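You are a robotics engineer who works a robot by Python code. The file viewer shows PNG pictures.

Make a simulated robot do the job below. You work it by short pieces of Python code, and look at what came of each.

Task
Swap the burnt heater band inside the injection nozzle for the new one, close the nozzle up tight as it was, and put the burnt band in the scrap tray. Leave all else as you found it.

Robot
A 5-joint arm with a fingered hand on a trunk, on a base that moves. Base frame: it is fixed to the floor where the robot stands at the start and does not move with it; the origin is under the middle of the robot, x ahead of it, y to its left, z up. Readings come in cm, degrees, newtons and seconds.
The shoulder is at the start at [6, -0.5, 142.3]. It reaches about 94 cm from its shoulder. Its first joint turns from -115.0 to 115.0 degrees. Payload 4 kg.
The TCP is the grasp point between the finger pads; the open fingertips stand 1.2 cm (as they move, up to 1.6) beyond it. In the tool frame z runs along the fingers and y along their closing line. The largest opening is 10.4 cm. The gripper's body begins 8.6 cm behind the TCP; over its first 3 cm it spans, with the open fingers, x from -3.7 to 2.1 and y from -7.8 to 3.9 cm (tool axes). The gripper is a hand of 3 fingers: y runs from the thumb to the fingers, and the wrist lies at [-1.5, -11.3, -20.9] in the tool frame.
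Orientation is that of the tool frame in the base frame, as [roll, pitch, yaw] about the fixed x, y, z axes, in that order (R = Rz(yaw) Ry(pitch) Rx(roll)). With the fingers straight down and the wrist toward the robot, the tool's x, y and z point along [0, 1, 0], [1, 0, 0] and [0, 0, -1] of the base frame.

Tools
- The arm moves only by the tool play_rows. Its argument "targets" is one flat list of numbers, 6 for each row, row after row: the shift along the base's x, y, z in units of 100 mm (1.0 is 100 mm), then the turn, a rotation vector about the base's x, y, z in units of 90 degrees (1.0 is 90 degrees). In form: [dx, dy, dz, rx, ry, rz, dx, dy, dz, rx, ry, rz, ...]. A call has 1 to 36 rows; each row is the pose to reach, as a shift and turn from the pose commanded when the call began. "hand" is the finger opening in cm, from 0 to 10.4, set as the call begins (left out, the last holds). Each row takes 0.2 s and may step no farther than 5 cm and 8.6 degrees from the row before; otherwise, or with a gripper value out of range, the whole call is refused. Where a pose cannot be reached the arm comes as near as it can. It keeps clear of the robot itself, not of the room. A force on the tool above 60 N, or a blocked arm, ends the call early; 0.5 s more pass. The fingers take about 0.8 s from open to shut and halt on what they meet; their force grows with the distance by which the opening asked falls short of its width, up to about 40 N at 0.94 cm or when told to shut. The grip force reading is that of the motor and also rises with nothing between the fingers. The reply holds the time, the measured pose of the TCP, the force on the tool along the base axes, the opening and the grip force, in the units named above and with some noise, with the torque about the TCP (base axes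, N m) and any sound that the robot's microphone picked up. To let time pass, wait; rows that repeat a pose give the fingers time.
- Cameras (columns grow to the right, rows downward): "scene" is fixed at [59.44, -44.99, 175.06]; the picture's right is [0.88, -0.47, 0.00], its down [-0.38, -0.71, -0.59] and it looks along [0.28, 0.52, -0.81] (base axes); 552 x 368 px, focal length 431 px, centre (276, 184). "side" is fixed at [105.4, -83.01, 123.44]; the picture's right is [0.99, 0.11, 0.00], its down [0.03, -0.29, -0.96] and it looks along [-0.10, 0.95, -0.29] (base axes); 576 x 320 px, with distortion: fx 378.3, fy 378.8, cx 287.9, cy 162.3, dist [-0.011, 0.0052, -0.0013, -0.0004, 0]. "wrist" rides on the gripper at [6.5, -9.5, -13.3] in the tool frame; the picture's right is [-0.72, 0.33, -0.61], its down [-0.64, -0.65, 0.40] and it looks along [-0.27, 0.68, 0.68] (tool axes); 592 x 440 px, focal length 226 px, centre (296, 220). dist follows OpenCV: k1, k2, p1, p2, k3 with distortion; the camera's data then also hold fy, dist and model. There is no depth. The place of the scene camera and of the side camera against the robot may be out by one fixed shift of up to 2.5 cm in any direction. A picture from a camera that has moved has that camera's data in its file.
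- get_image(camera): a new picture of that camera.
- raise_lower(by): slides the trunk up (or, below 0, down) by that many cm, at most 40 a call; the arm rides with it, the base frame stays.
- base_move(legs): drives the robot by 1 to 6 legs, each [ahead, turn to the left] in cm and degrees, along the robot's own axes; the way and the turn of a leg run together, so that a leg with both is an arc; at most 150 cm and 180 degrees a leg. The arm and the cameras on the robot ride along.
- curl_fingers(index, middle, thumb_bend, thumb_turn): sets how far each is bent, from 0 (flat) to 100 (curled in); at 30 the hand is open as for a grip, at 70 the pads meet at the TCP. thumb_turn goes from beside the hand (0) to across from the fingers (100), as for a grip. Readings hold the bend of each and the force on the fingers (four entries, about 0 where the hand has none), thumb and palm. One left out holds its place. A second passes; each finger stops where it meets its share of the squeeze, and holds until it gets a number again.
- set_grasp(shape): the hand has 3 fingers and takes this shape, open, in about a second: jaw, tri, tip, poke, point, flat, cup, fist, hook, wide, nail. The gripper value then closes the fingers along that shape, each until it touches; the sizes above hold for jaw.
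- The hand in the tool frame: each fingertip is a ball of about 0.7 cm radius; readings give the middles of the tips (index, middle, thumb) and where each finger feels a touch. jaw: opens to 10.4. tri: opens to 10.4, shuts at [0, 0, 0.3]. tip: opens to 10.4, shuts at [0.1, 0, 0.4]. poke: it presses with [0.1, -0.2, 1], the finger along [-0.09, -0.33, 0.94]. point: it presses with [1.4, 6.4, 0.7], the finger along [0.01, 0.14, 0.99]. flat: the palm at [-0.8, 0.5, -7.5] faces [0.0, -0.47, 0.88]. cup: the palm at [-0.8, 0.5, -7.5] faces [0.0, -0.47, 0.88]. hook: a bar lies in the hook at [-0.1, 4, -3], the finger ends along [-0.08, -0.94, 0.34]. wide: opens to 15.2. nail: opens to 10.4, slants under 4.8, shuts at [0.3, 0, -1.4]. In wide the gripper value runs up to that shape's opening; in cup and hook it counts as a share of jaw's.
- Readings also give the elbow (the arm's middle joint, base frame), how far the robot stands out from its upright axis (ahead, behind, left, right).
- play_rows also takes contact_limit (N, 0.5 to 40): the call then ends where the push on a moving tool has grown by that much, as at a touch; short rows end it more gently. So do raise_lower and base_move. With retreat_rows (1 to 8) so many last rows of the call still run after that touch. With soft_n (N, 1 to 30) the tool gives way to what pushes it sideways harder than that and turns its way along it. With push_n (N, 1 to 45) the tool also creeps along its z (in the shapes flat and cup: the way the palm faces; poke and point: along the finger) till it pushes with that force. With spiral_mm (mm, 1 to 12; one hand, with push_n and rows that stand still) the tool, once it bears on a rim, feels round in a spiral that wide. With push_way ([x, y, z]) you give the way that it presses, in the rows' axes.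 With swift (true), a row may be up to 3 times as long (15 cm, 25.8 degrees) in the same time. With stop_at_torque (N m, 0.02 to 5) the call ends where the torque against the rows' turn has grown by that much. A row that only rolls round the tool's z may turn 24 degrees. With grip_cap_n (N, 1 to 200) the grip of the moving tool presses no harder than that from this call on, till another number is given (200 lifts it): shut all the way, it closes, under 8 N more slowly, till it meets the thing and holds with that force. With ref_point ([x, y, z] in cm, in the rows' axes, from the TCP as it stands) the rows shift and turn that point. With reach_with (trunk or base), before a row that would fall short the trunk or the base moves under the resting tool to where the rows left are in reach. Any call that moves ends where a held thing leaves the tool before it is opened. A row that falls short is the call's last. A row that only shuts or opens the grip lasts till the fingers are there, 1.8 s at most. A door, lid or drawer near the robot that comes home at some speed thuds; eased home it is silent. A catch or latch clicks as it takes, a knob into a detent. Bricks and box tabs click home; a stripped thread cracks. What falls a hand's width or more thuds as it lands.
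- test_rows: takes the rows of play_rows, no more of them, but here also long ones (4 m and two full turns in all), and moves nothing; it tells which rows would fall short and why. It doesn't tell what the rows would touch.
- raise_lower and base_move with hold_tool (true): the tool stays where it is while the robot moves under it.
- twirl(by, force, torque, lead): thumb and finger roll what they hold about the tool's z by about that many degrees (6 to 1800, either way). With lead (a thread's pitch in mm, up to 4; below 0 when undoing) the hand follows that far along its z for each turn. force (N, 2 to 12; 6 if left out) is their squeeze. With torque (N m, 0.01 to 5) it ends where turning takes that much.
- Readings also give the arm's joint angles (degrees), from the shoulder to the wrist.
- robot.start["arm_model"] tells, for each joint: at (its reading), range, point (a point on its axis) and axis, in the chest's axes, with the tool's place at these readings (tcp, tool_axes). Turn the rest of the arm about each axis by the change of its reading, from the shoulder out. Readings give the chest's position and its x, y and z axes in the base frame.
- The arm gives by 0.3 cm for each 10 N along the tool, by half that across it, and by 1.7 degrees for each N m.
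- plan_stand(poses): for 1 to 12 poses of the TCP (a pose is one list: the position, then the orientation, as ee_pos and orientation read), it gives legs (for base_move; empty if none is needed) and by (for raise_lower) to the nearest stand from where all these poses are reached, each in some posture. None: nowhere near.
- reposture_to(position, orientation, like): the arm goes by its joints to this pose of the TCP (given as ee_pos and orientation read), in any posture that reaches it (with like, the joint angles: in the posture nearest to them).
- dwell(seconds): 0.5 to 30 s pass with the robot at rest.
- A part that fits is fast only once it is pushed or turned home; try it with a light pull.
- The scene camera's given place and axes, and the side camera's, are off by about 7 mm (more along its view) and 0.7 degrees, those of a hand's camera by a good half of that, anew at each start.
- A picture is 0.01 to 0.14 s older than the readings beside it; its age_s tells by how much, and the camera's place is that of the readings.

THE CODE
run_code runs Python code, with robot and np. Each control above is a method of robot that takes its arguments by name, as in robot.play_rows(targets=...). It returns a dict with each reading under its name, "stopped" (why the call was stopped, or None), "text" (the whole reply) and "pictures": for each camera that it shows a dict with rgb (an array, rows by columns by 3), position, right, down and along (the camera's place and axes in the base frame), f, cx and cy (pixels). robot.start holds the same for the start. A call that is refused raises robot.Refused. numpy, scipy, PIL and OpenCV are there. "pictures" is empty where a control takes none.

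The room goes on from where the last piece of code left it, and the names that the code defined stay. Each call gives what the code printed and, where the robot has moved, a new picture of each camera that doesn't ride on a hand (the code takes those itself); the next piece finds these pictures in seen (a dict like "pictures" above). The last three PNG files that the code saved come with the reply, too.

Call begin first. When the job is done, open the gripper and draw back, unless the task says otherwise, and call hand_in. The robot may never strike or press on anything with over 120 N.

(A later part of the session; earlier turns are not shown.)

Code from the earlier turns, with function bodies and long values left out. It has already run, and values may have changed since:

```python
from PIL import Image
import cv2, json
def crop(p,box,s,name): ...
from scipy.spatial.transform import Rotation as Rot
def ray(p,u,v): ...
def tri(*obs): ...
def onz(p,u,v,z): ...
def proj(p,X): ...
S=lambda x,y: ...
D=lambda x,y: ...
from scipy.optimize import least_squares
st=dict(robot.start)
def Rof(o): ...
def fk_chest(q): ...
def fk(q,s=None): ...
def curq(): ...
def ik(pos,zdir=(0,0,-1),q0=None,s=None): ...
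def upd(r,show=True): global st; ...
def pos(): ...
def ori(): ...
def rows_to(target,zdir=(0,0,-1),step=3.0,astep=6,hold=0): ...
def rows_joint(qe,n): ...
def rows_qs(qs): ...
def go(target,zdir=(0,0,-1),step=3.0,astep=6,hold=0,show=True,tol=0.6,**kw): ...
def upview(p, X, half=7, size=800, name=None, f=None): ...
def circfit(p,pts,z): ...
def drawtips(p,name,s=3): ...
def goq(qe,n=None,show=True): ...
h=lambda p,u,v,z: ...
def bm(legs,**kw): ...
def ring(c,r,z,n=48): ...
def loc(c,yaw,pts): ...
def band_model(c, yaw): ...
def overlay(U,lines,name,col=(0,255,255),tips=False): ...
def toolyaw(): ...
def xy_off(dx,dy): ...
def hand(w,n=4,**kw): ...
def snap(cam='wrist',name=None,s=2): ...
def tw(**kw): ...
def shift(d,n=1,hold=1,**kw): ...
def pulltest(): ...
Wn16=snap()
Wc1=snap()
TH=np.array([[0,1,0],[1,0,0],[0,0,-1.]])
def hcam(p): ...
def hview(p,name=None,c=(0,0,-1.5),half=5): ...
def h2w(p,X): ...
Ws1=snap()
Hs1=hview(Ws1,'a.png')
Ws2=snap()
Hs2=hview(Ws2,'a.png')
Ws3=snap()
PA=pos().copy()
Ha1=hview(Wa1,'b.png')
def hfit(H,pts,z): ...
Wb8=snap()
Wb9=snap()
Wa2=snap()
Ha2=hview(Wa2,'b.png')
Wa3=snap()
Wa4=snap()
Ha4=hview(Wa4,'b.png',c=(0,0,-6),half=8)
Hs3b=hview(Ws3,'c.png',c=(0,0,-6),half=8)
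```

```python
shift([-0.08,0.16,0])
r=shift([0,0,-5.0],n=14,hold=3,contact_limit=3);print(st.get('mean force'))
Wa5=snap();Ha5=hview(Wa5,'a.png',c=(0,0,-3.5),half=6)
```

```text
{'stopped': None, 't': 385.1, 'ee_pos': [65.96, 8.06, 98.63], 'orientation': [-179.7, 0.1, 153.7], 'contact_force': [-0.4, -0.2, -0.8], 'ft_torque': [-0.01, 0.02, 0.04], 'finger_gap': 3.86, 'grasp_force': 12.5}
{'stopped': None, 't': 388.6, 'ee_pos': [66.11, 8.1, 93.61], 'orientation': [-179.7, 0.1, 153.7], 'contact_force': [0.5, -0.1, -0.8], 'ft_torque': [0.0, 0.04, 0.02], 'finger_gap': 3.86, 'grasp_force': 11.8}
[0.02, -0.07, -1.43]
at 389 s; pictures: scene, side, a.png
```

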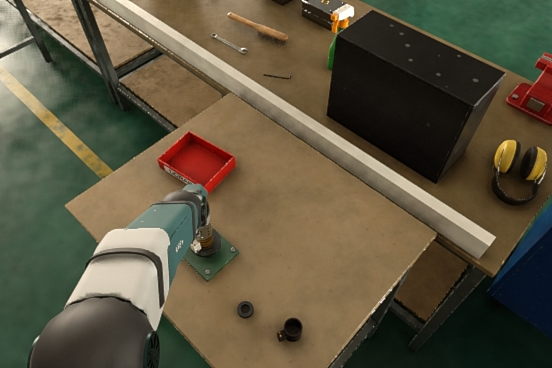

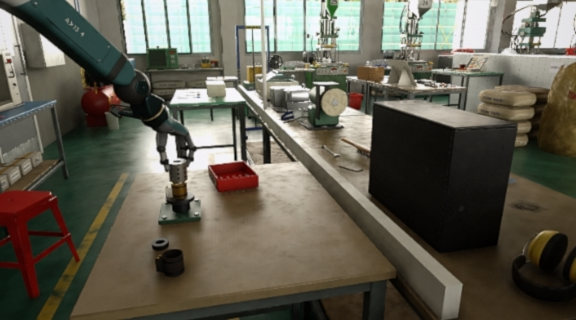

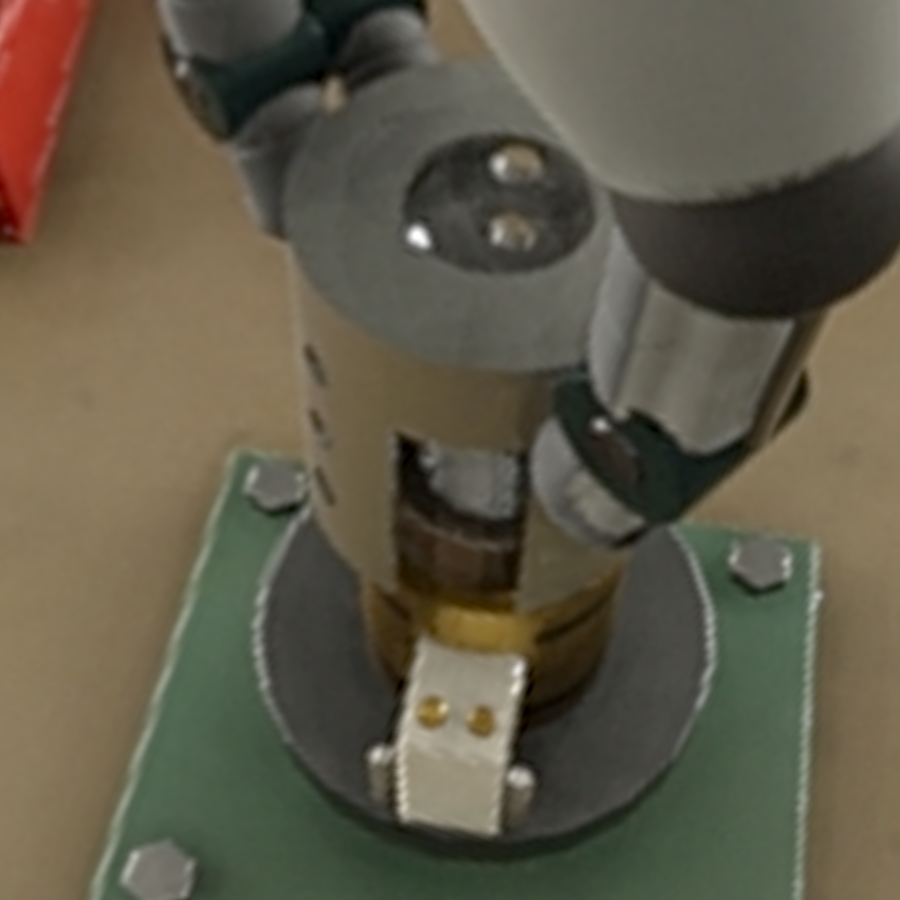

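```python
def edgefit(H,c,r,z,a0,a1,pol=0,rad=0.25,fixr=False):
    # fit a horizontal circle to the picture's edges
    g=cv2.GaussianBlur(H['rgb'].astype(np.float32),(0,0),2.5)
    from scipy.ndimage import map_coordinates
    c=np.array(c,float)
    for it in range(3):
        pts=[]
        for a in np.radians(np.linspace(a0,a1,60)):
            rr=np.linspace(r-rad,r+rad,41);X=np.c_[c[0]+rr*np.cos(a),c[1]+rr*np.sin(a),np.full(41,z)]
            uv=np.array([proj(H,x) for x in X])
            v=np.array([map_coordinates(g[...,k],[uv[:,1],uv[:,0]],order=1) for k in range(3)])
            d=np.linalg.norm(np.gradient(v,axis=1),axis=0);pts.append(X[np.argmax(d[2:-2])+2,:2])
        pts=np.array(pts)
        f=least_squares(lambda x:np.linalg.norm(pts-x[:2],axis=1)-(r if fixr else x[2]),np.r_[c,r],loss='soft_l1',f_scale=0.02)
        c=f.x[:2];r=r if fixr else f.x[2];rad*=0.7
    return c.round(3),round(r,3)
for nm,W,zt in [('seated',Ws1,1.05),('ref+2',Ws2,1.05),('ref+9',Ws3,1.05),('now9',Wa4,1.15),('now',Wa5,1.15)]:
    H=hview(W,c=(0,0,-3.5),half=7)
    print(nm,W['tcp'].round(2),'hole',edgefit(H,(-0.15,-0.35),1.05,zt,0,360))
    H=hview(W,c=(0,0,81.1-W['tcp'][2]),half=8)
    # bolts
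    Bw=[]
    for X in [(71.2,4.2),(68.6,12.7),(61.3,10.3),(63.9,2.0)]:
        Xh=TH@W['R'].T@(np.array([*X,81.6])-W['tcp']);Bw.append(proj(H,Xh).round())
    print('   flange',edgefit(H,(-0.15,-0.35),3.75,85.1-W['tcp'][2],50,110),edgefit(H,(-0.15,-0.35),3.75,85.1-W['tcp'][2],200,250))
```

```text
seated [66.14  7.86 89.09] hole (array([-0.19 , -0.332]), np.float64(1.042))
   flange (array([-0.345, -0.538]), np.float64(3.839)) (array([6.461, 5.087]), np.float64(12.12))
ref+2 [66.04  7.85 91.11] hole (array([-0.268, -0.325]), np.float64(0.943))
   flange (array([-0.351, -0.475]), np.float64(3.756)) (array([0.172, 0.209]), np.float64(4.233))
ref+9 [66.11  7.85 98.57] hole (array([-0.198, -0.401]), np.float64(1.012))
   flange (array([-0.69 , -1.103]), np.float64(4.476)) (array([0.136, 0.225]), np.float64(4.21))
now9 [66.05  7.82 98.67] hole (array([-0.251, -0.506]), np.float64(1.013))
   flange (array([-0.154, -0.001]), np.float64(3.388)) (array([0.405, 0.433]), np.float64(4.383))
now [66.09  8.14 93.6 ] hole (array([-0.231, -0.502]), np.float64(1.03))
   flange (array([-0.412, -0.634]), np.float64(3.768)) (array([0.149, 0.16 ]), np.float64(4.322))
at 389 s; pictures: none, as the robot has not moved
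```

```python
for nm,H,W,pts in [('seated',Hs1,Ws1,[(215,440),(838,533)]),('ref+2',Hs2,Ws2,[(234,515),(813,605)]),('ref+9',Hs3b,Ws3,[(318,503),(668,562),(240,789),(637,863)]),('now9',Ha4,Wa4,[(312,498),(661,555),(236,783),(630,858)]),('now',Ha5,Wa5,[(275,485),(759,564),(160,872)])]:
    print(nm,[onz(H,u,v,81.6-W['tcp'][2])[:2].tolist() for u,v in pts],Rot.from_matrix(W['R']).as_euler('xyz',degrees=True).round(1))
print('slot now',onz(Ha5,395,590,-3.85),onz(Ha5,520,611,-3.85),'block',onz(Ha5,421,639,87.95-93.6),onz(Ha5,527,656,87.95-93.6))
```

```text
seated [[6.07, 0.33], [-0.85, -6.55]] [1.799e+02 1.000e-01 1.538e+02]
ref+2 [[5.99, 0.27], [-0.85, -6.52]] [-1.800e+02  1.000e-01  1.538e+02]
ref+9 [[5.95, 0.29], [-0.86, -6.47], [0.34, 5.93], [-6.46, -0.88]] [1.800e+02 1.000e-01 1.538e+02]
now9 [[6.23, 0.32], [-0.57, -6.49], [0.56, 5.94], [-6.27, -0.84]] [-179.5    0.   153.5]
now [[6.01, 0.09], [-0.83, -6.65], [0.4, 5.71]] [-1.796e+02  1.000e-01  1.537e+02]
slot now [-1.19  1.67 -3.85] [-2.34  0.53 -3.85] block [-1.18  1.31 -5.65] [-2.23  0.25 -5.65]
at 389 s; pictures: none, as the robot has not moved
```

```python
def ang(P,c): d=np.mean(P,0)[:2]-c;return round(np.degrees(np.arctan2(d[1],d[0])),1),round(np.linalg.norm(d),2),round(np.linalg.norm(P[0]-P[1]),2)
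c1=np.array([-0.2,-0.3]);c2=np.array([-0.22,-0.48])
print('ref slot top',ang([onz(Hs1,378,541,-0.6),onz(Hs1,529,566,-0.6)],c1),'gold',ang([onz(Hs1,396,646,-1.0),onz(Hs1,468,657,-1.0)],c1),'pins',ang([onz(Hs1,339,722,-2.7),onz(Hs1,529,754,-2.7)],c1))
print('now slot top',ang([onz(Ha5,396,433,-0.5),onz(Ha5,529,453,-0.5)],c2),'bot',ang([onz(Ha5,395,590,-3.85),onz(Ha5,520,611,-3.85)],c2),'gold',ang([onz(Ha5,432,711,-5.5),onz(Ha5,481,719,-5.5)],c2),'pins',ang([onz(Ha5,381,757,-7.2),onz(Ha5,520,777,-7.2)],c2),'block',ang([onz(Ha5,421,639,-5.65),onz(Ha5,527,656,-5.65)],c2),ang([onz(Ha5,396,749,-5.65),onz(Ha5,508,764,-5.65)],c2))
```

```text
ref slot top (np.float64(136.0), np.float64(2.02), np.float64(1.53)) gold (np.float64(134.9), np.float64(2.93), np.float64(0.72)) pins (np.float64(135.1), np.float64(2.98), np.float64(2.06))
now slot top (np.float64(134.7), np.float64(2.06), np.float64(1.48)) bot (np.float64(134.4), np.float64(2.21), np.float64(1.62)) gold (np.float64(137.2), np.float64(3.04), np.float64(0.66)) pins (np.float64(135.8), np.float64(3.1), np.float64(2.0)) block (np.float64(139.7), np.float64(1.95), np.float64(1.49)) (np.float64(137.5), np.float64(3.57), np.float64(1.5))
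at 389 s; pictures: none, as the robot has not moved
```

```python
shift([0,0,5.5],n=8,contact_limit=3)
bm([[-3.3,0]])
go((66.05,8.08,99.0),hold=2)
Wa6=snap();Ha6=hview(Wa6,'a.png',c=(0,0,-6),half=8);print(Wa6['tcp'])
```

```text
{'stopped': None, 't': 391.2, 'ee_pos': [66.03, 8.12, 99.07], 'orientation': [-179.7, 0.1, 153.7], 'contact_force': [1.1, 0.4, -1.3], 'ft_torque': [0.01, 0.02, -0.03], 'finger_gap': 3.8, 'grasp_force': 11.8}
{'stopped': None, 't': 392.4, 'ee_pos': [67.67, 4.99, 99.19], 'orientation': [-179.7, 0.0, 153.7], 'contact_force': [0.2, 0.2, 0.1], 'ft_torque': [0.0, 0.02, -0.01], 'finger_gap': 3.8, 'grasp_force': 11.6}
[40.23, -64.98, 120.2] [40.29, -64.84, 124.65]
{'stopped': None, 't': 393.2, 'ee_pos': [66.2, 8.06, 99.1], 'orientation': [-179.9, 0.0, 155.9], 'contact_force': [0.7, -0.2, -1.3], 'ft_torque': [0.04, -0.01, 0.01], 'finger_gap': 3.77, 'grasp_force': 12.1}
[66.16219187  8.12338673 98.97529708]
at 393 s; pictures: scene, side, a.png
```

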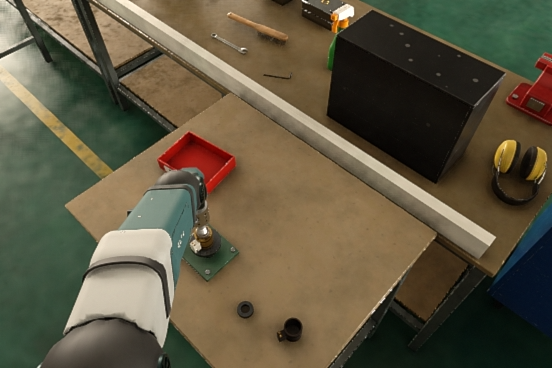

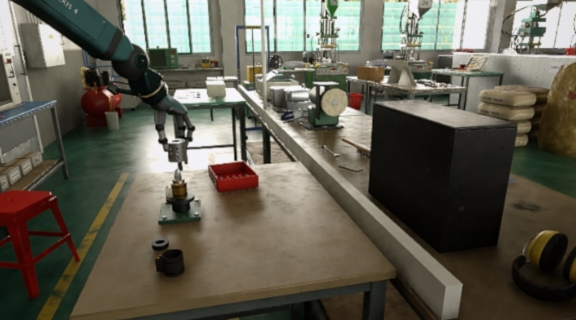

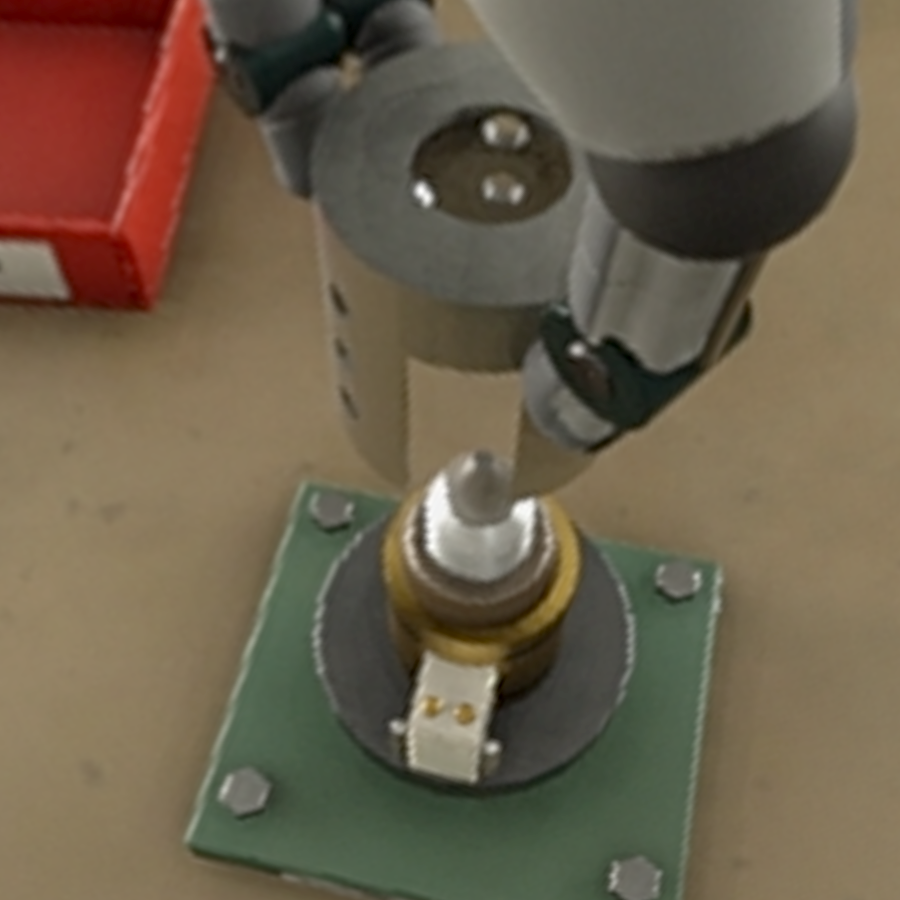

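```python
Bh=np.array([onz(Ha6,u,v,81.6-Wa6['tcp'][2])[:2] for u,v in [(331,511),(678,580),(245,791),(635,879)]]);print(Bh,Bh.mean(0))
hole=edgefit(hview(Wa6,c=(0,0,-3.5),half=7),(-0.2,-0.45),1.03,1.15,0,360);print(hole)
d=Bh.mean(0)-(hole[0]+[0,0.05]);print(d)
dw=xy_off(d[1],d[0]);print(dw)
shift([*dw,0])
r=shift([0,0,-5.4],n=14,hold=3,contact_limit=3);print(st.get('mean force'))
Wa7=snap();Ha7=hview(Wa7,'a.png',c=(0,0,-3.5),half=6);print(Wa7['tcp'])
```

```text
[[ 5.74  0.04]
 [-1.31 -6.52]
 [ 0.36  5.85]
 [-6.68 -0.71]] [-0.4725 -0.335 ]
(array([-0.258, -0.503]), np.float64(1.016))
[-0.2145  0.118 ]
[-0.19530132 -0.14761994]
{'stopped': None, 't': 393.7, 'ee_pos': [65.85, 8.07, 98.83], 'orientation': [180.0, 0.0, 155.9], 'contact_force': [0.5, -0.2, -1.2], 'ft_torque': [0.01, 0.03, -0.02], 'finger_gap': 3.77, 'grasp_force': 11.6}
{'stopped': None, 't': 397.3, 'ee_pos': [65.87, 8.04, 93.58], 'orientation': [180.0, 0.0, 155.9], 'contact_force': [0.3, -0.2, -0.8], 'ft_torque': [-0.03, 0.01, -0.02], 'finger_gap': 3.85, 'grasp_force': 11.7}
[0.17, -0.03, -1.48]
[65.94900754  8.02580809 93.53993932]
at 397 s; pictures: scene, side, a.png
```

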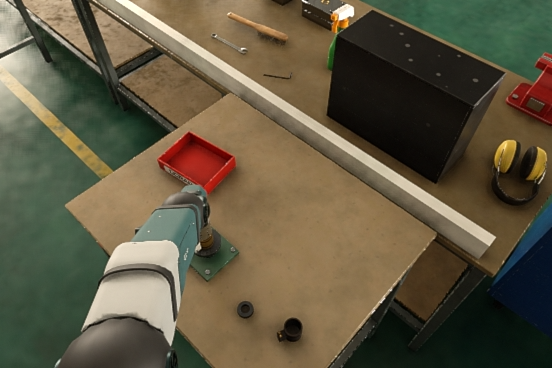

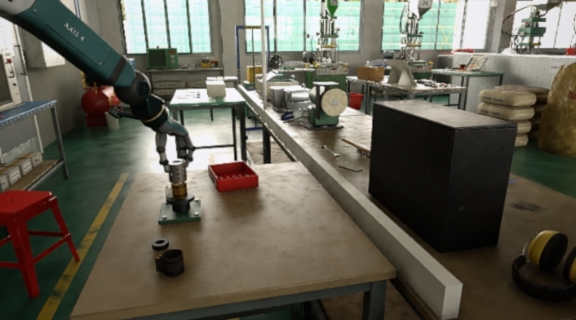

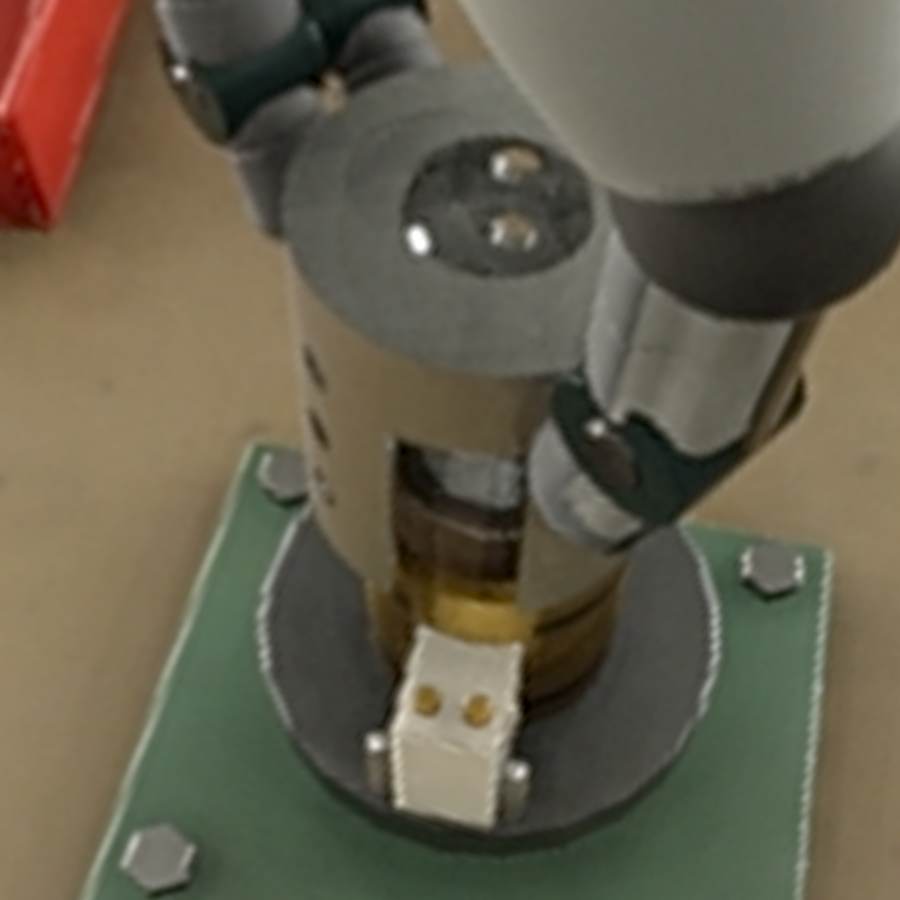

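```python
Bh=np.array([onz(Ha7,u,v,81.6-Wa7['tcp'][2])[:2] for u,v in [(772,568),(159,856)]]);print(Bh,Bh.mean(0))
hole=edgefit(hview(Wa7,c=(0,0,-3.5),half=7),(-0.2,-0.45),1.03,1.15,0,360);print(hole)
d=Bh.mean(0)-(hole[0]+[0,0.03]);dw=xy_off(d[1],d[0]);print(d,dw)
shift([*dw,0])
r=shift([0,0,-2.4],n=16,hold=3,contact_limit=3.5);print(st.get('mean force'))
Wa8=snap();Ha8=hview(Wa8,'a.png');print(Wa8['tcp'])
```

```text
[[-1.06 -6.77]
 [ 0.63  5.59]] [-0.215 -0.59 ]
(array([-0.259, -0.463]), np.float64(1.034))
[ 0.044 -0.157] [ 0.16128151 -0.02394318]
{'stopped': None, 't': 397.9, 'ee_pos': [65.92, 8.11, 93.47], 'orientation': [180.0, 0.0, 155.9], 'contact_force': [0.4, 1.3, -1.8], 'ft_torque': [0.01, 0.0, -0.02], 'finger_gap': 3.85, 'grasp_force': 11.7}
{'stopped': "stopped in row 7: the force on the tool changed by as much as was asked; the commanded pose now lies on the row's line, as far along as the tool got", 't': 399.8, 'ee_pos': [66.07, 8.02, 92.94], 'orientation': [180.0, 0.0, 155.9], 'contact_force': [-0.1, 0.2, -0.3], 'ft_torque': [-0.02, -0.03, 0.02], 'finger_gap': 3.87, 'grasp_force': 11.4}
[0.17, -0.03, -1.48]
[66.13419896  8.12850048 92.95181732]
at 400 s; pictures: scene, side, a.png
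```

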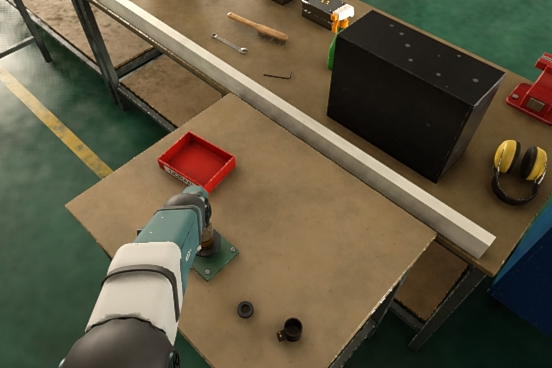

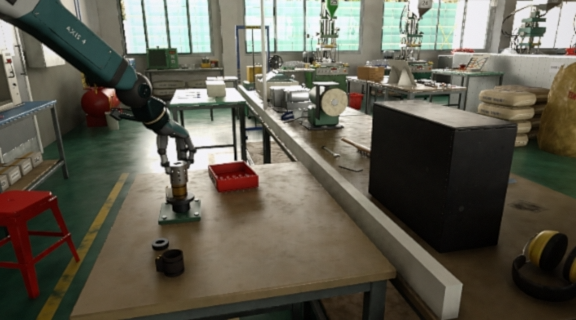

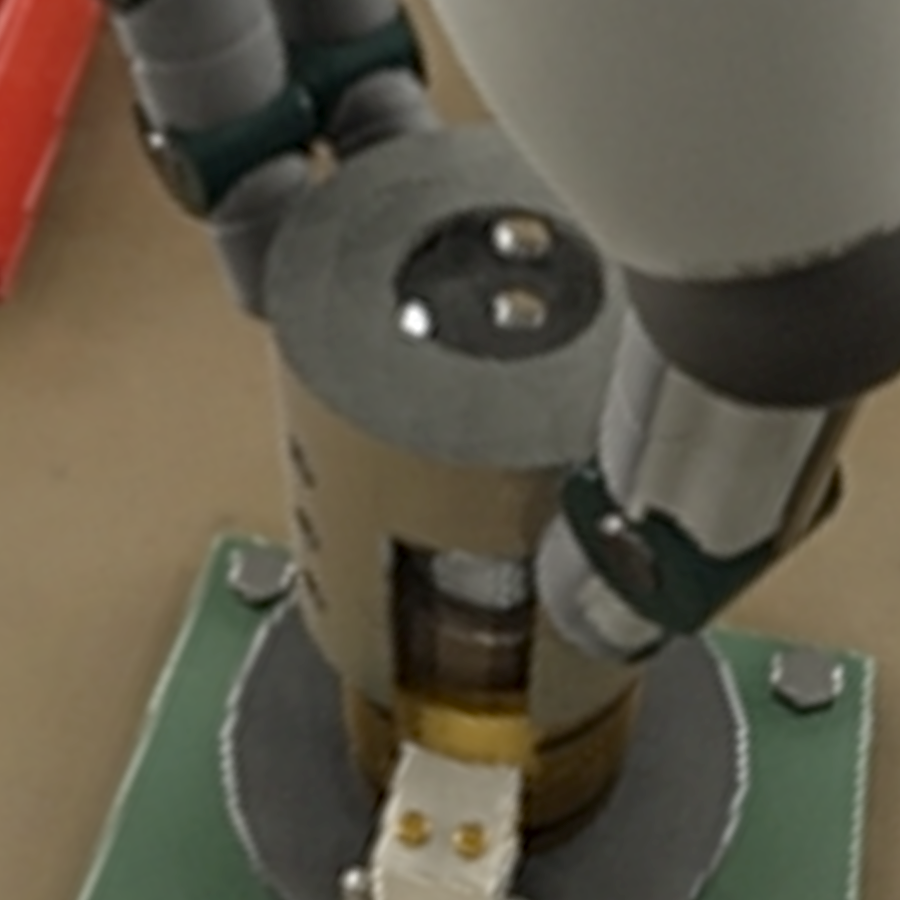

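```python
H=hview(Wa8,c=(0,0,-4.5),half=6.5);zt=Wa8['tcp'][2]
hole=edgefit(hview(Wa8,c=(0,0,-3.5),half=7),(-0.2,-0.45),1.03,1.15,0,360);print(hole)
print([onz(Ha8,u,v,81.6-zt)[:2] for u,v in [(262,572),(807,678)]])
c0=hole[0]
overlay(H,[ring(c0,2.38,1.15),ring(c0,2.38,-3.85),ring(c0,2.0,85.1-zt),ring(c0,3.75,85.1-zt)],'a.png')
def meanft(n=8):
    F=[];T=[]
    for i in range(n):
        r=upd(robot.dwell(seconds=0.5),False);F.append(r['mean force']);T.append(r['ft_torque'])
    return np.mean(F,0).round(2),np.mean(T,0).round(3)
shift([0,0,0.2]);f0=meanft();print(f0)
shift([0,0,-0.45],n=3,hold=2);f1=meanft();print(f1)
shift([0,0,0.45])
```

```text
(array([-0.23 , -0.463]), np.float64(1.032))
[array([ 5.88, -0.01]), array([-1.19, -6.51])]
{'stopped': None, 't': 400.4, 'ee_pos': [66.07, 7.96, 93.22], 'orientation': [180.0, 0.0, 155.8], 'contact_force': [0.1, 0.5, -1.1], 'ft_torque': [-0.01, 0.03, -0.02], 'finger_gap': 3.86, 'grasp_force': 12.1}
(array([-0.01, -0.02, -1.26]), array([0.005, 0.004, 0.002]))
{'stopped': None, 't': 405.5, 'ee_pos': [66.09, 8.09, 93.09], 'orientation': [180.0, 0.0, 155.9], 'contact_force': [-0.1, -0.6, 2.6], 'ft_torque': [-0.07, 0.06, -0.01], 'finger_gap': 3.83, 'grasp_force': 12.1}
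(array([-0.31,  0.58,  2.47]), array([-0.064,  0.034, -0.001]))
{'stopped': None, 't': 410.2, 'ee_pos': [66.07, 8.07, 93.22], 'orientation': [180.0, 0.0, 155.8], 'contact_force': [0.0, 0.5, -1.1], 'ft_torque': [0.02, 0.03, 0.01], 'finger_gap': 3.77, 'grasp_force': 12.6}
at 410 s; pictures: scene, side, a.png
```

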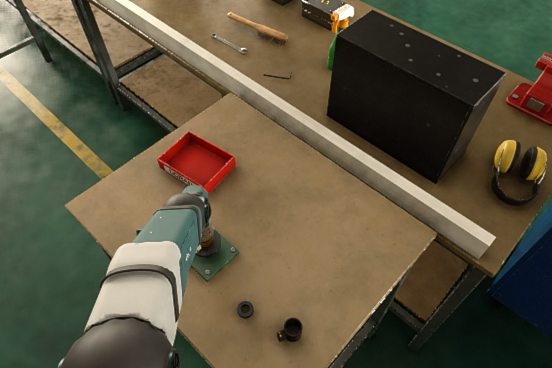

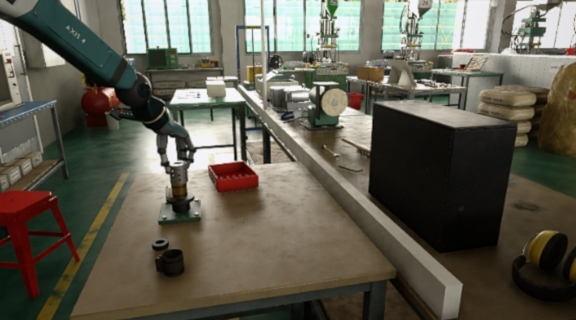

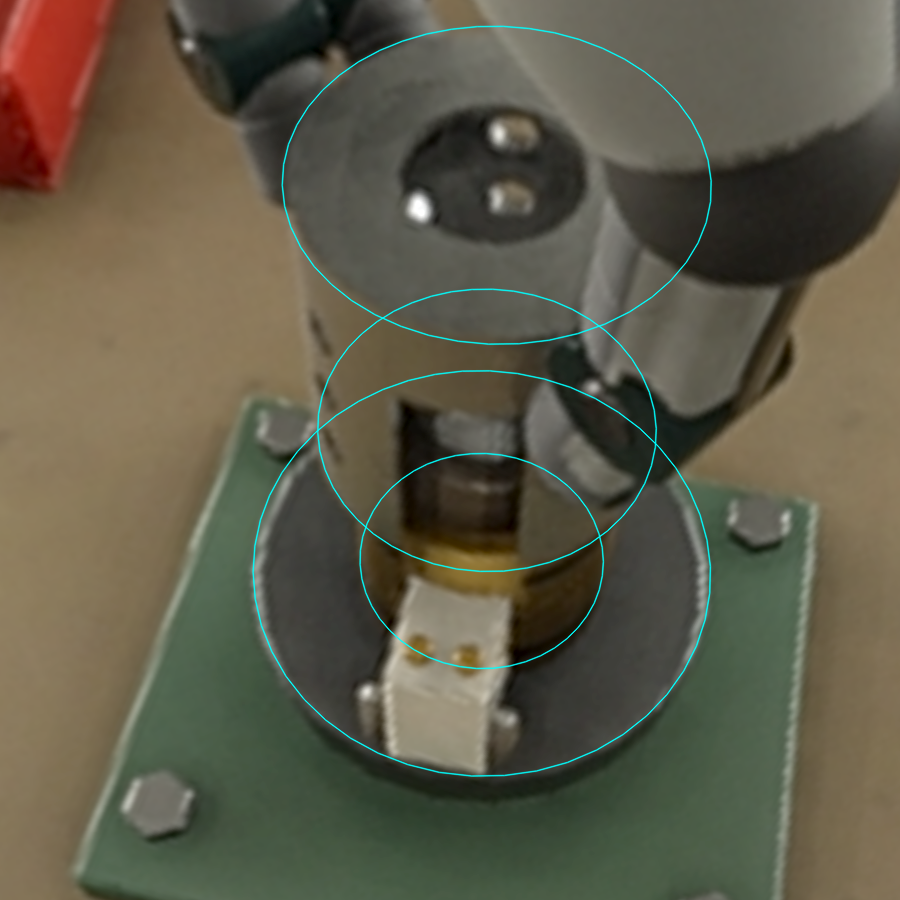

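```python
shift([-0.05,-0.125,0])
r=shift([0,0,-2.0],n=16,hold=3,contact_limit=3.5);print(st.get('mean force'))
Wa9=snap();Ha9=hview(Wa9,'a.png');print(Wa9['tcp'])
```

```text
{'stopped': None, 't': 410.6, 'ee_pos': [65.94, 7.83, 93.24], 'orientation': [180.0, 0.0, 155.9], 'contact_force': [0.4, -0.4, -1.3], 'ft_torque': [0.01, 0.0, 0.0], 'finger_gap': 3.8, 'grasp_force': 11.8}
{'stopped': None, 't': 414.6, 'ee_pos': [65.82, 7.93, 91.13], 'orientation': [180.0, 0.0, 155.9], 'contact_force': [-0.2, 0.2, -0.8], 'ft_torque': [-0.01, 0.0, 0.0], 'finger_gap': 3.8, 'grasp_force': 11.9}
[0.09, -0.08, -1.24]
[65.95896917  7.90532387 91.16469475]
at 415 s; pictures: scene, side, a.png
```

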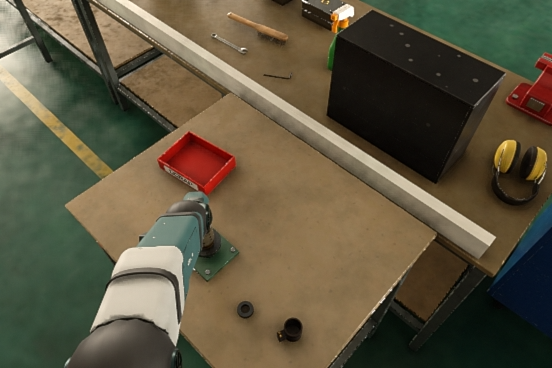

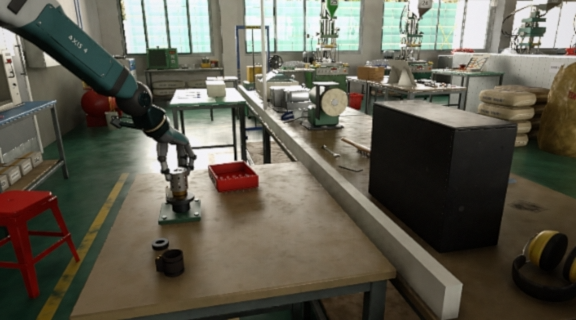

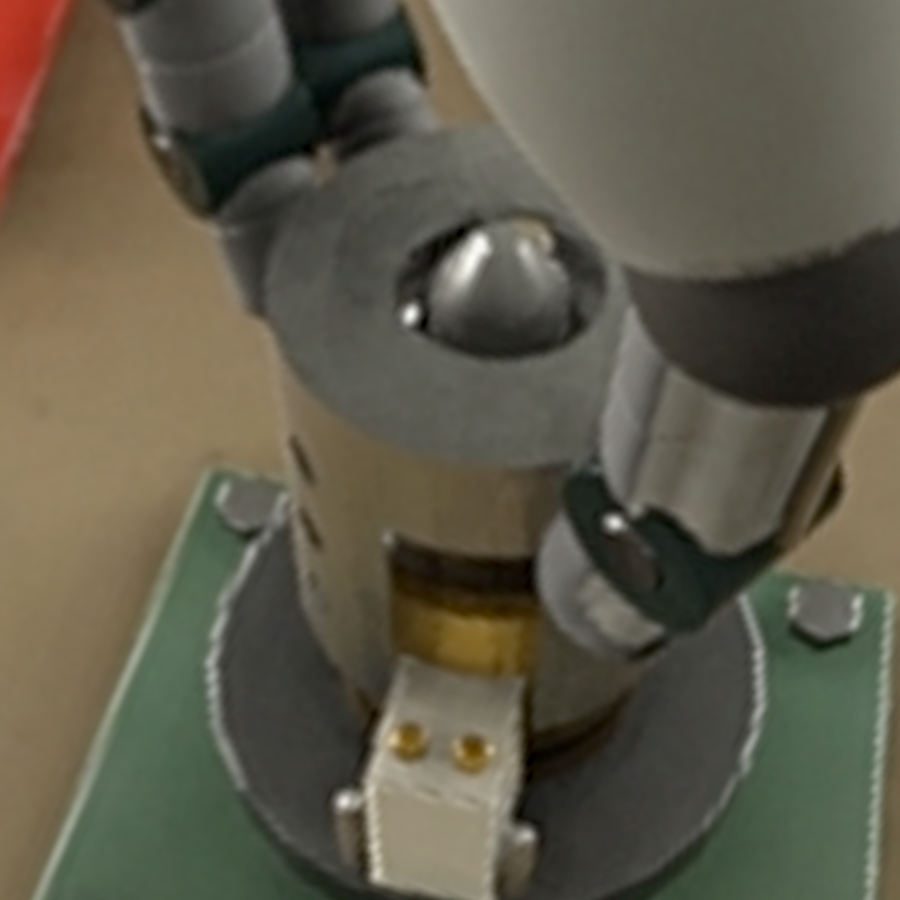

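```python
r=shift([0,0,-2.7],n=22,hold=2,contact_limit=5)
r=upd(robot.dwell(seconds=0.6));print(st.get('mean force'))
Wa10=snap();Ha10=hview(Wa10,'a.png');print(Wa10['tcp'])
```

```text
{'stopped': "stopped in row 22: the force on the tool changed by as much as was asked; the commanded pose now lies on the row's line, as far along as the tool got", 't': 419.4, 'ee_pos': [65.93, 8.09, 89.08], 'orientation': [180.0, 0.0, 155.9], 'contact_force': [-1.2, 0.1, 1.6], 'ft_torque': [0.01, -0.02, -0.03], 'finger_gap': 3.82, 'grasp_force': 12.3}
{'stopped': None, 't': 420.0, 'ee_pos': [65.93, 8.09, 89.08], 'orientation': [180.0, 0.0, 155.9], 'contact_force': [0.1, 0.4, 1.0], 'ft_torque': [0.0, -0.02, 0.0], 'finger_gap': 3.82, 'grasp_force': 12.2}
[-0.24, 0.04, 0.95]
[65.94115125  7.96960587 89.08597313]
at 420 s; pictures: scene, side, a.png
```

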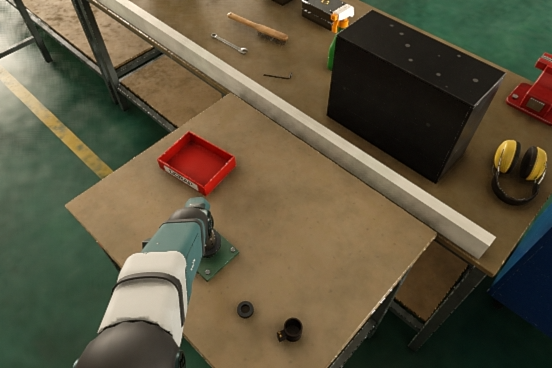

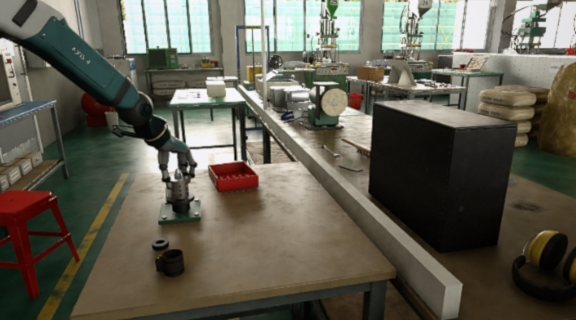

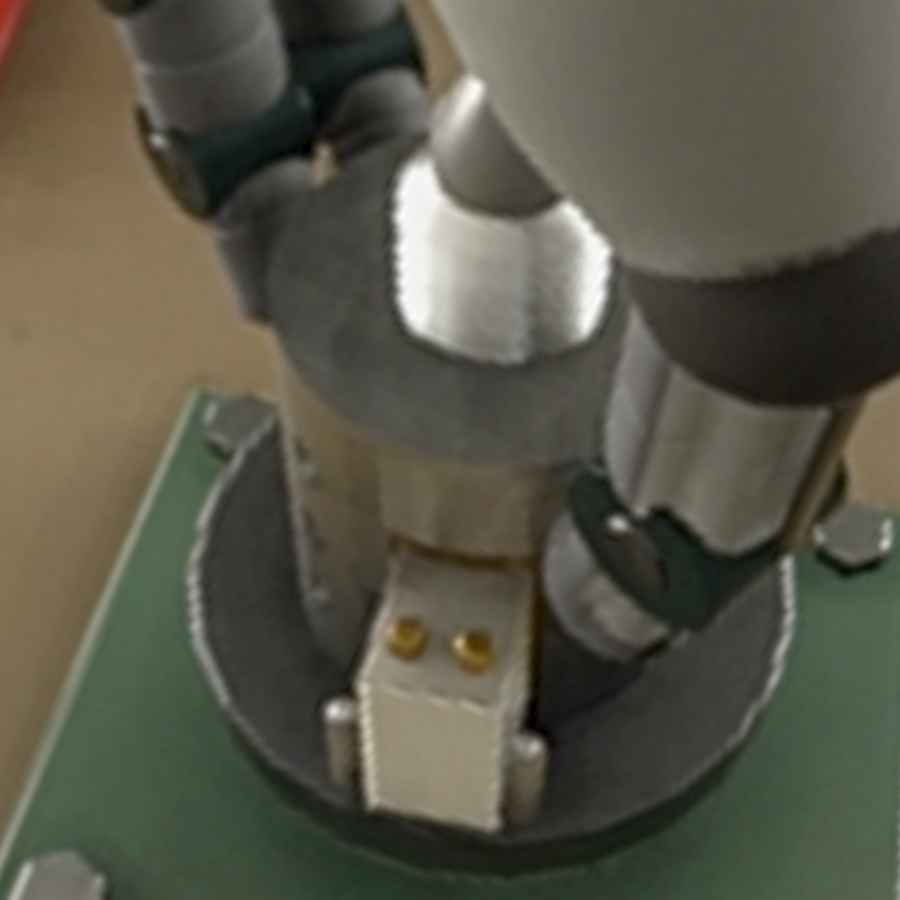

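```python
hand(5.0);hand(6.5)
Wa11=snap();Ha11=hview(Wa11,'a.png')
hole=edgefit(hview(Wa11,c=(0,0,-1),half=7),(-0.25,-0.48),2.33,1.1,60,200,fixr=True);print(hole,h2w(Wa11,(*hole[0],1.1)))
shift([0,0,9],n=6)
r=upd(robot.set_grasp(shape='tip'));hand(5.0)
CN=h2w(Wc1,(0,0,0));print(CN)
Hc1=hview(Wc1,c=(0,0,-0.5),half=4);print(edgefit(Hc1,(0,-0.1),1.0,-0.05,0,360),edgefit(Hc1,(0,-0.1),1.8,-0.05,-60,100))
go((*CN[:2],97));go((*CN[:2],85));go((*CN[:2],81.45),step=0.6,hold=2,contact_limit=3)
Wc2=snap();Hc2=hview(Wc2,'b.png',c=(0,0,-0.5),half=4);zt=81.3-Wc2['tcp'][2];print(edgefit(Hc2,(0,-0.1),1.0,zt,0,360),edgefit(Hc2,(0,-0.1),1.8,zt,-60,100))
```

```text
{'stopped': None, 't': 421.6, 'ee_pos': [65.93, 8.09, 89.06], 'orientation': [180.0, 0.0, 155.9], 'contact_force': [0.1, 0.6, 0.1], 'ft_torque': [0.02, -0.03, 0.01], 'finger_gap': 4.97, 'grasp_force': 0.1}
[[0.68, 3.01, 0.42], [-1.13, 3.19, 0.39], [0.1, -3.29, 0.35]] [0.1, 0.0, 0.1, 0.0, 0.0, 0.0] []
{'stopped': None, 't': 422.8, 'ee_pos': [65.93, 8.1, 89.06], 'orientation': [180.0, 0.0, 155.9], 'contact_force': [-0.2, -0.9, -0.2], 'ft_torque': [-0.01, 0.01, 0.01], 'finger_gap': 6.55, 'grasp_force': 0.0}
[[0.55, 3.9, 0.41], [-1.14, 4.0, 0.37], [-0.03, -3.97, 0.29]] [0.1, 0.1, 0.0, 0.0, 0.0, 0.1] []
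(array([-0.174, -0.528]), 2.33) [66.35228568  7.60046709 90.16128881]
{'stopped': None, 't': 424.4, 'ee_pos': [66.08, 7.9, 97.84], 'orientation': [180.0, 0.0, 155.8], 'contact_force': [-0.1, 0.2, -0.4], 'ft_torque': [0.01, 0.0, 0.01], 'finger_gap': 6.55, 'grasp_force': 0.0}
{'stopped': None, 't': 425.3, 'ee_pos': [66.09, 7.92, 97.82], 'orientation': [180.0, 0.0, 155.8], 'contact_force': [0.1, 1.2, -0.6], 'ft_torque': [-0.03, 0.01, 0.0], 'finger_gap': 9.64, 'grasp_force': 0.1}
{'stopped': None, 't': 427.5, 'ee_pos': [66.09, 7.93, 97.82], 'orientation': [180.0, 0.0, 155.9], 'contact_force': [0.1, 0.2, -0.4], 'ft_torque': [0.0, -0.01, 0.01], 'finger_gap': 4.8, 'grasp_force': 0.0}
[[-0.07, 3.21, 0.35], [-0.94, -0.42, -4.69], [-0.08, -3.27, 0.29]] [0.0, 0.0, 0.0, 0.0, 0.0, 0.0] []
[68.09912124 -9.89891237 81.35435167]
(array([-0.089, -0.109]), np.float64(1.004)) (array([-0.242, -0.088]), np.float64(1.887))
{'stopped': None, 't': 429.3, 'ee_pos': [67.88, -9.9, 97.13], 'orientation': [180.0, -0.1, 146.6], 'contact_force': [-0.1, 0.1, 0.8], 'ft_torque': [-0.01, -0.01, 0.04], 'finger_gap': 4.81, 'grasp_force': 0.1}
{'stopped': None, 't': 430.6, 'ee_pos': [68.26, -9.88, 84.92], 'orientation': [-179.7, 0.0, 146.5], 'contact_force': [0.8, -0.4, -0.5], 'ft_torque': [-0.03, 0.03, 0.03], 'finger_gap': 4.81, 'grasp_force': 0.0}
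{'stopped': None, 't': 432.5, 'ee_pos': [67.92, -9.92, 81.34], 'orientation': [179.8, -0.1, 146.4], 'contact_force': [-0.3, -0.2, -0.5], 'ft_torque': [0.02, -0.02, 0.01], 'finger_gap': 4.81, 'grasp_force': 0.1}
(array([-0.11 , -0.158]), np.float64(1.002)) (array([-0.256, -0.128]), np.float64(1.877))
at 433 s; pictures: scene, side, a.png, b.png
```

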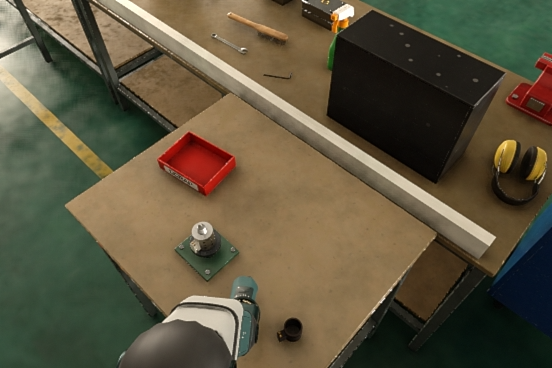

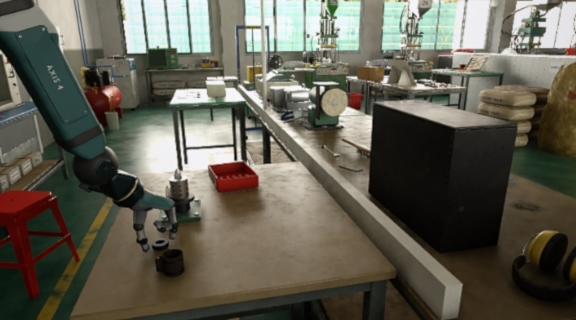

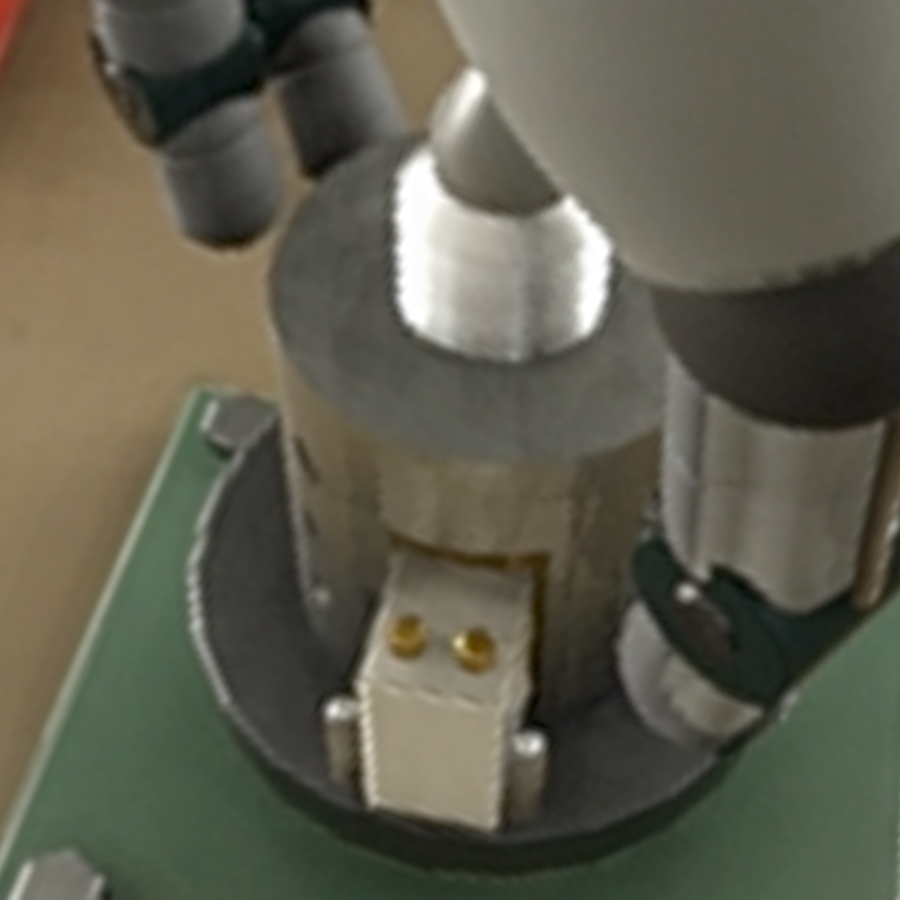

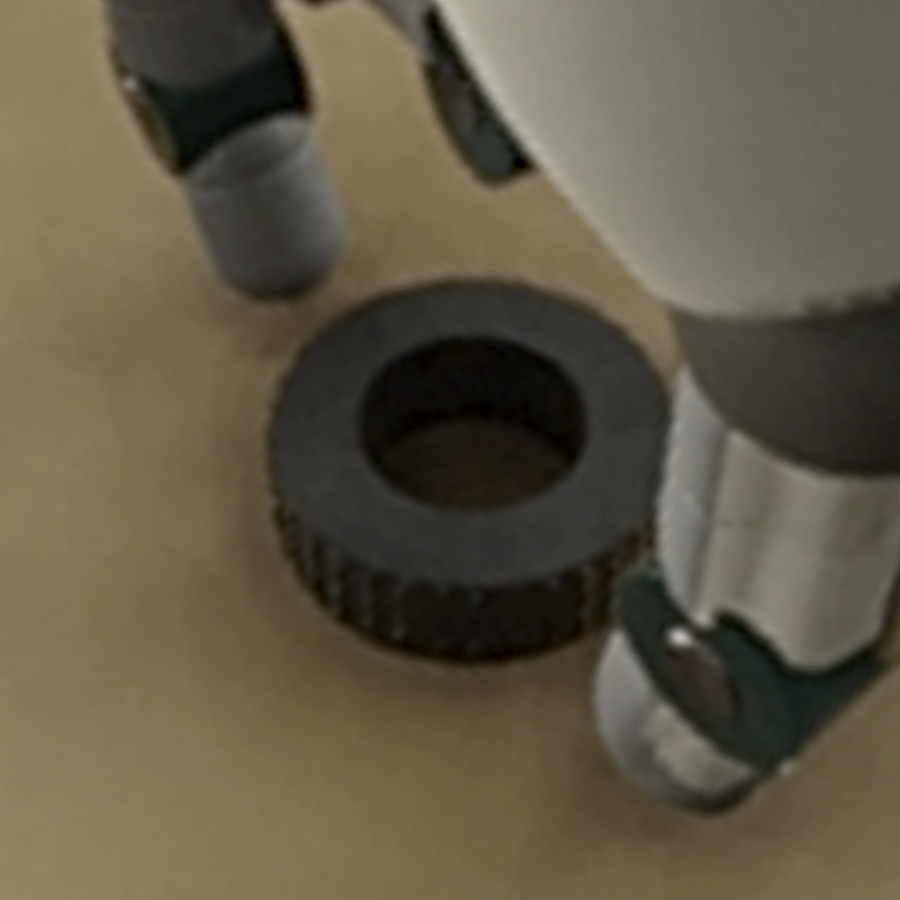

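```python
shift([*xy_off(-0.1,-0.05),0],hold=2)
hand(4.0)
hand(0,n=8,grip_cap_n=5);hand(0,n=4,grip_cap_n=8)
shift([0,0,3],n=4,hold=3);print(st.get('mean force'))
go(pos()+[0,0,13]);go((66.25,7.68,97));go((66.25,7.68,95.2),hold=2)
Wn20=snap();Hn20=hview(Wn20,'a.png',c=(0,0,-3.5),half=7);print(Wn20['tcp'])
Hn=hview(Wn20,c=(0,0,-0.5),half=4);print(edgefit(Hn,(-0.1,-0.1),1.0,-0.05,0,360))
Hn16=hview(Wn16,'b.png',c=(0,0,-3.5),half=7);print(Wn16['tcp'],edgefit(hview(Wn16,c=(0,0,-0.5),half=4),(-0.1,-0.1),1.0,-0.05,0,360))
```

```text
{'stopped': None, 't': 433.2, 'ee_pos': [68.05, -10.04, 81.5], 'orientation': [179.8, -0.1, 146.4], 'contact_force': [0.5, 0.4, -1.1], 'ft_torque': [-0.04, 0.02, -0.04], 'finger_gap': 4.81, 'grasp_force': 0.0}
{'stopped': None, 't': 434.4, 'ee_pos': [68.05, -10.04, 81.51], 'orientation': [179.8, -0.1, 146.4], 'contact_force': [0.0, 0.7, 1.0], 'ft_torque': [0.01, -0.02, -0.01], 'finger_gap': 4.05, 'grasp_force': 0.0}
[[0.02, 2.69, 0.43], [-0.94, -0.42, -4.69], [0.04, -2.73, 0.25]] [0.0, 0.1, 0.1, 0.1, 0.1, 0.1] []
{'stopped': None, 't': 436.6, 'ee_pos': [68.05, -10.04, 81.53], 'orientation': [179.8, -0.1, 146.4], 'contact_force': [0.1, -0.1, 0.9], 'ft_torque': [0.0, -0.04, 0.0], 'finger_gap': 2.81, 'grasp_force': 4.6}
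[[-0.03, 2.13, 0.41], [-0.88, -0.23, -5.7], [0.03, -2.24, 0.29]] [4.8, 0.1, 0.0, 0.0, 4.6, 0.1] ['touch: [[0.02, 1.65, 0.44], -, [0.1, -1.72, 0.32]]']
{'stopped': None, 't': 437.5, 'ee_pos': [68.04, -10.04, 81.5], 'orientation': [179.8, -0.1, 146.4], 'contact_force': [0.4, 1.1, 0.3], 'ft_torque': [0.01, -0.01, 0.03], 'finger_gap': 2.92, 'grasp_force': 7.7}
[[-0.03, 2.13, 0.41], [-0.84, -0.19, -5.91], [0.03, -2.24, 0.29]] [8.4, 0.0, 0.1, 0.1, 8.5, 0.0] ['touch: [[0.03, 1.62, 0.39], -, [0.11, -1.84, 0.27]]']
{'stopped': None, 't': 439.0, 'ee_pos': [68.04, -10.02, 84.49], 'orientation': [179.9, -0.1, 146.4], 'contact_force': [0.3, -0.5, -0.5], 'ft_torque': [-0.01, 0.02, -0.01], 'finger_gap': 2.92, 'grasp_force': 8.2}
[-0.12, 0.18, -0.68]
{'stopped': None, 't': 440.6, 'ee_pos': [68.08, -10.1, 97.63], 'orientation': [179.9, 0.2, 146.8], 'contact_force': [-0.1, 1.0, -0.5], 'ft_torque': [-0.01, 0.03, -0.01], 'finger_gap': 2.76, 'grasp_force': 7.5}
{'stopped': None, 't': 442.3, 'ee_pos': [66.31, 7.68, 96.82], 'orientation': [-179.9, 0.1, 155.7], 'contact_force': [0.5, 0.2, -0.3], 'ft_torque': [-0.03, 0.02, 0.0], 'finger_gap': 2.74, 'grasp_force': 8.0}
{'stopped': None, 't': 443.0, 'ee_pos': [66.14, 7.7, 95.3], 'orientation': [180.0, 0.0, 155.6], 'contact_force': [0.8, -0.2, -0.6], 'ft_torque': [0.01, 0.01, -0.01], 'finger_gap': 2.74, 'grasp_force': 7.7}
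[66.17235455  7.68883483 95.30230411]
(array([-0.241, -0.063]), np.float64(1.022))
[66.18253499  7.68506925 96.11702347] (array([-0.127, -0.03 ]), np.float64(0.998))
at 443 s; pictures: scene, side, a.png, b.png
```

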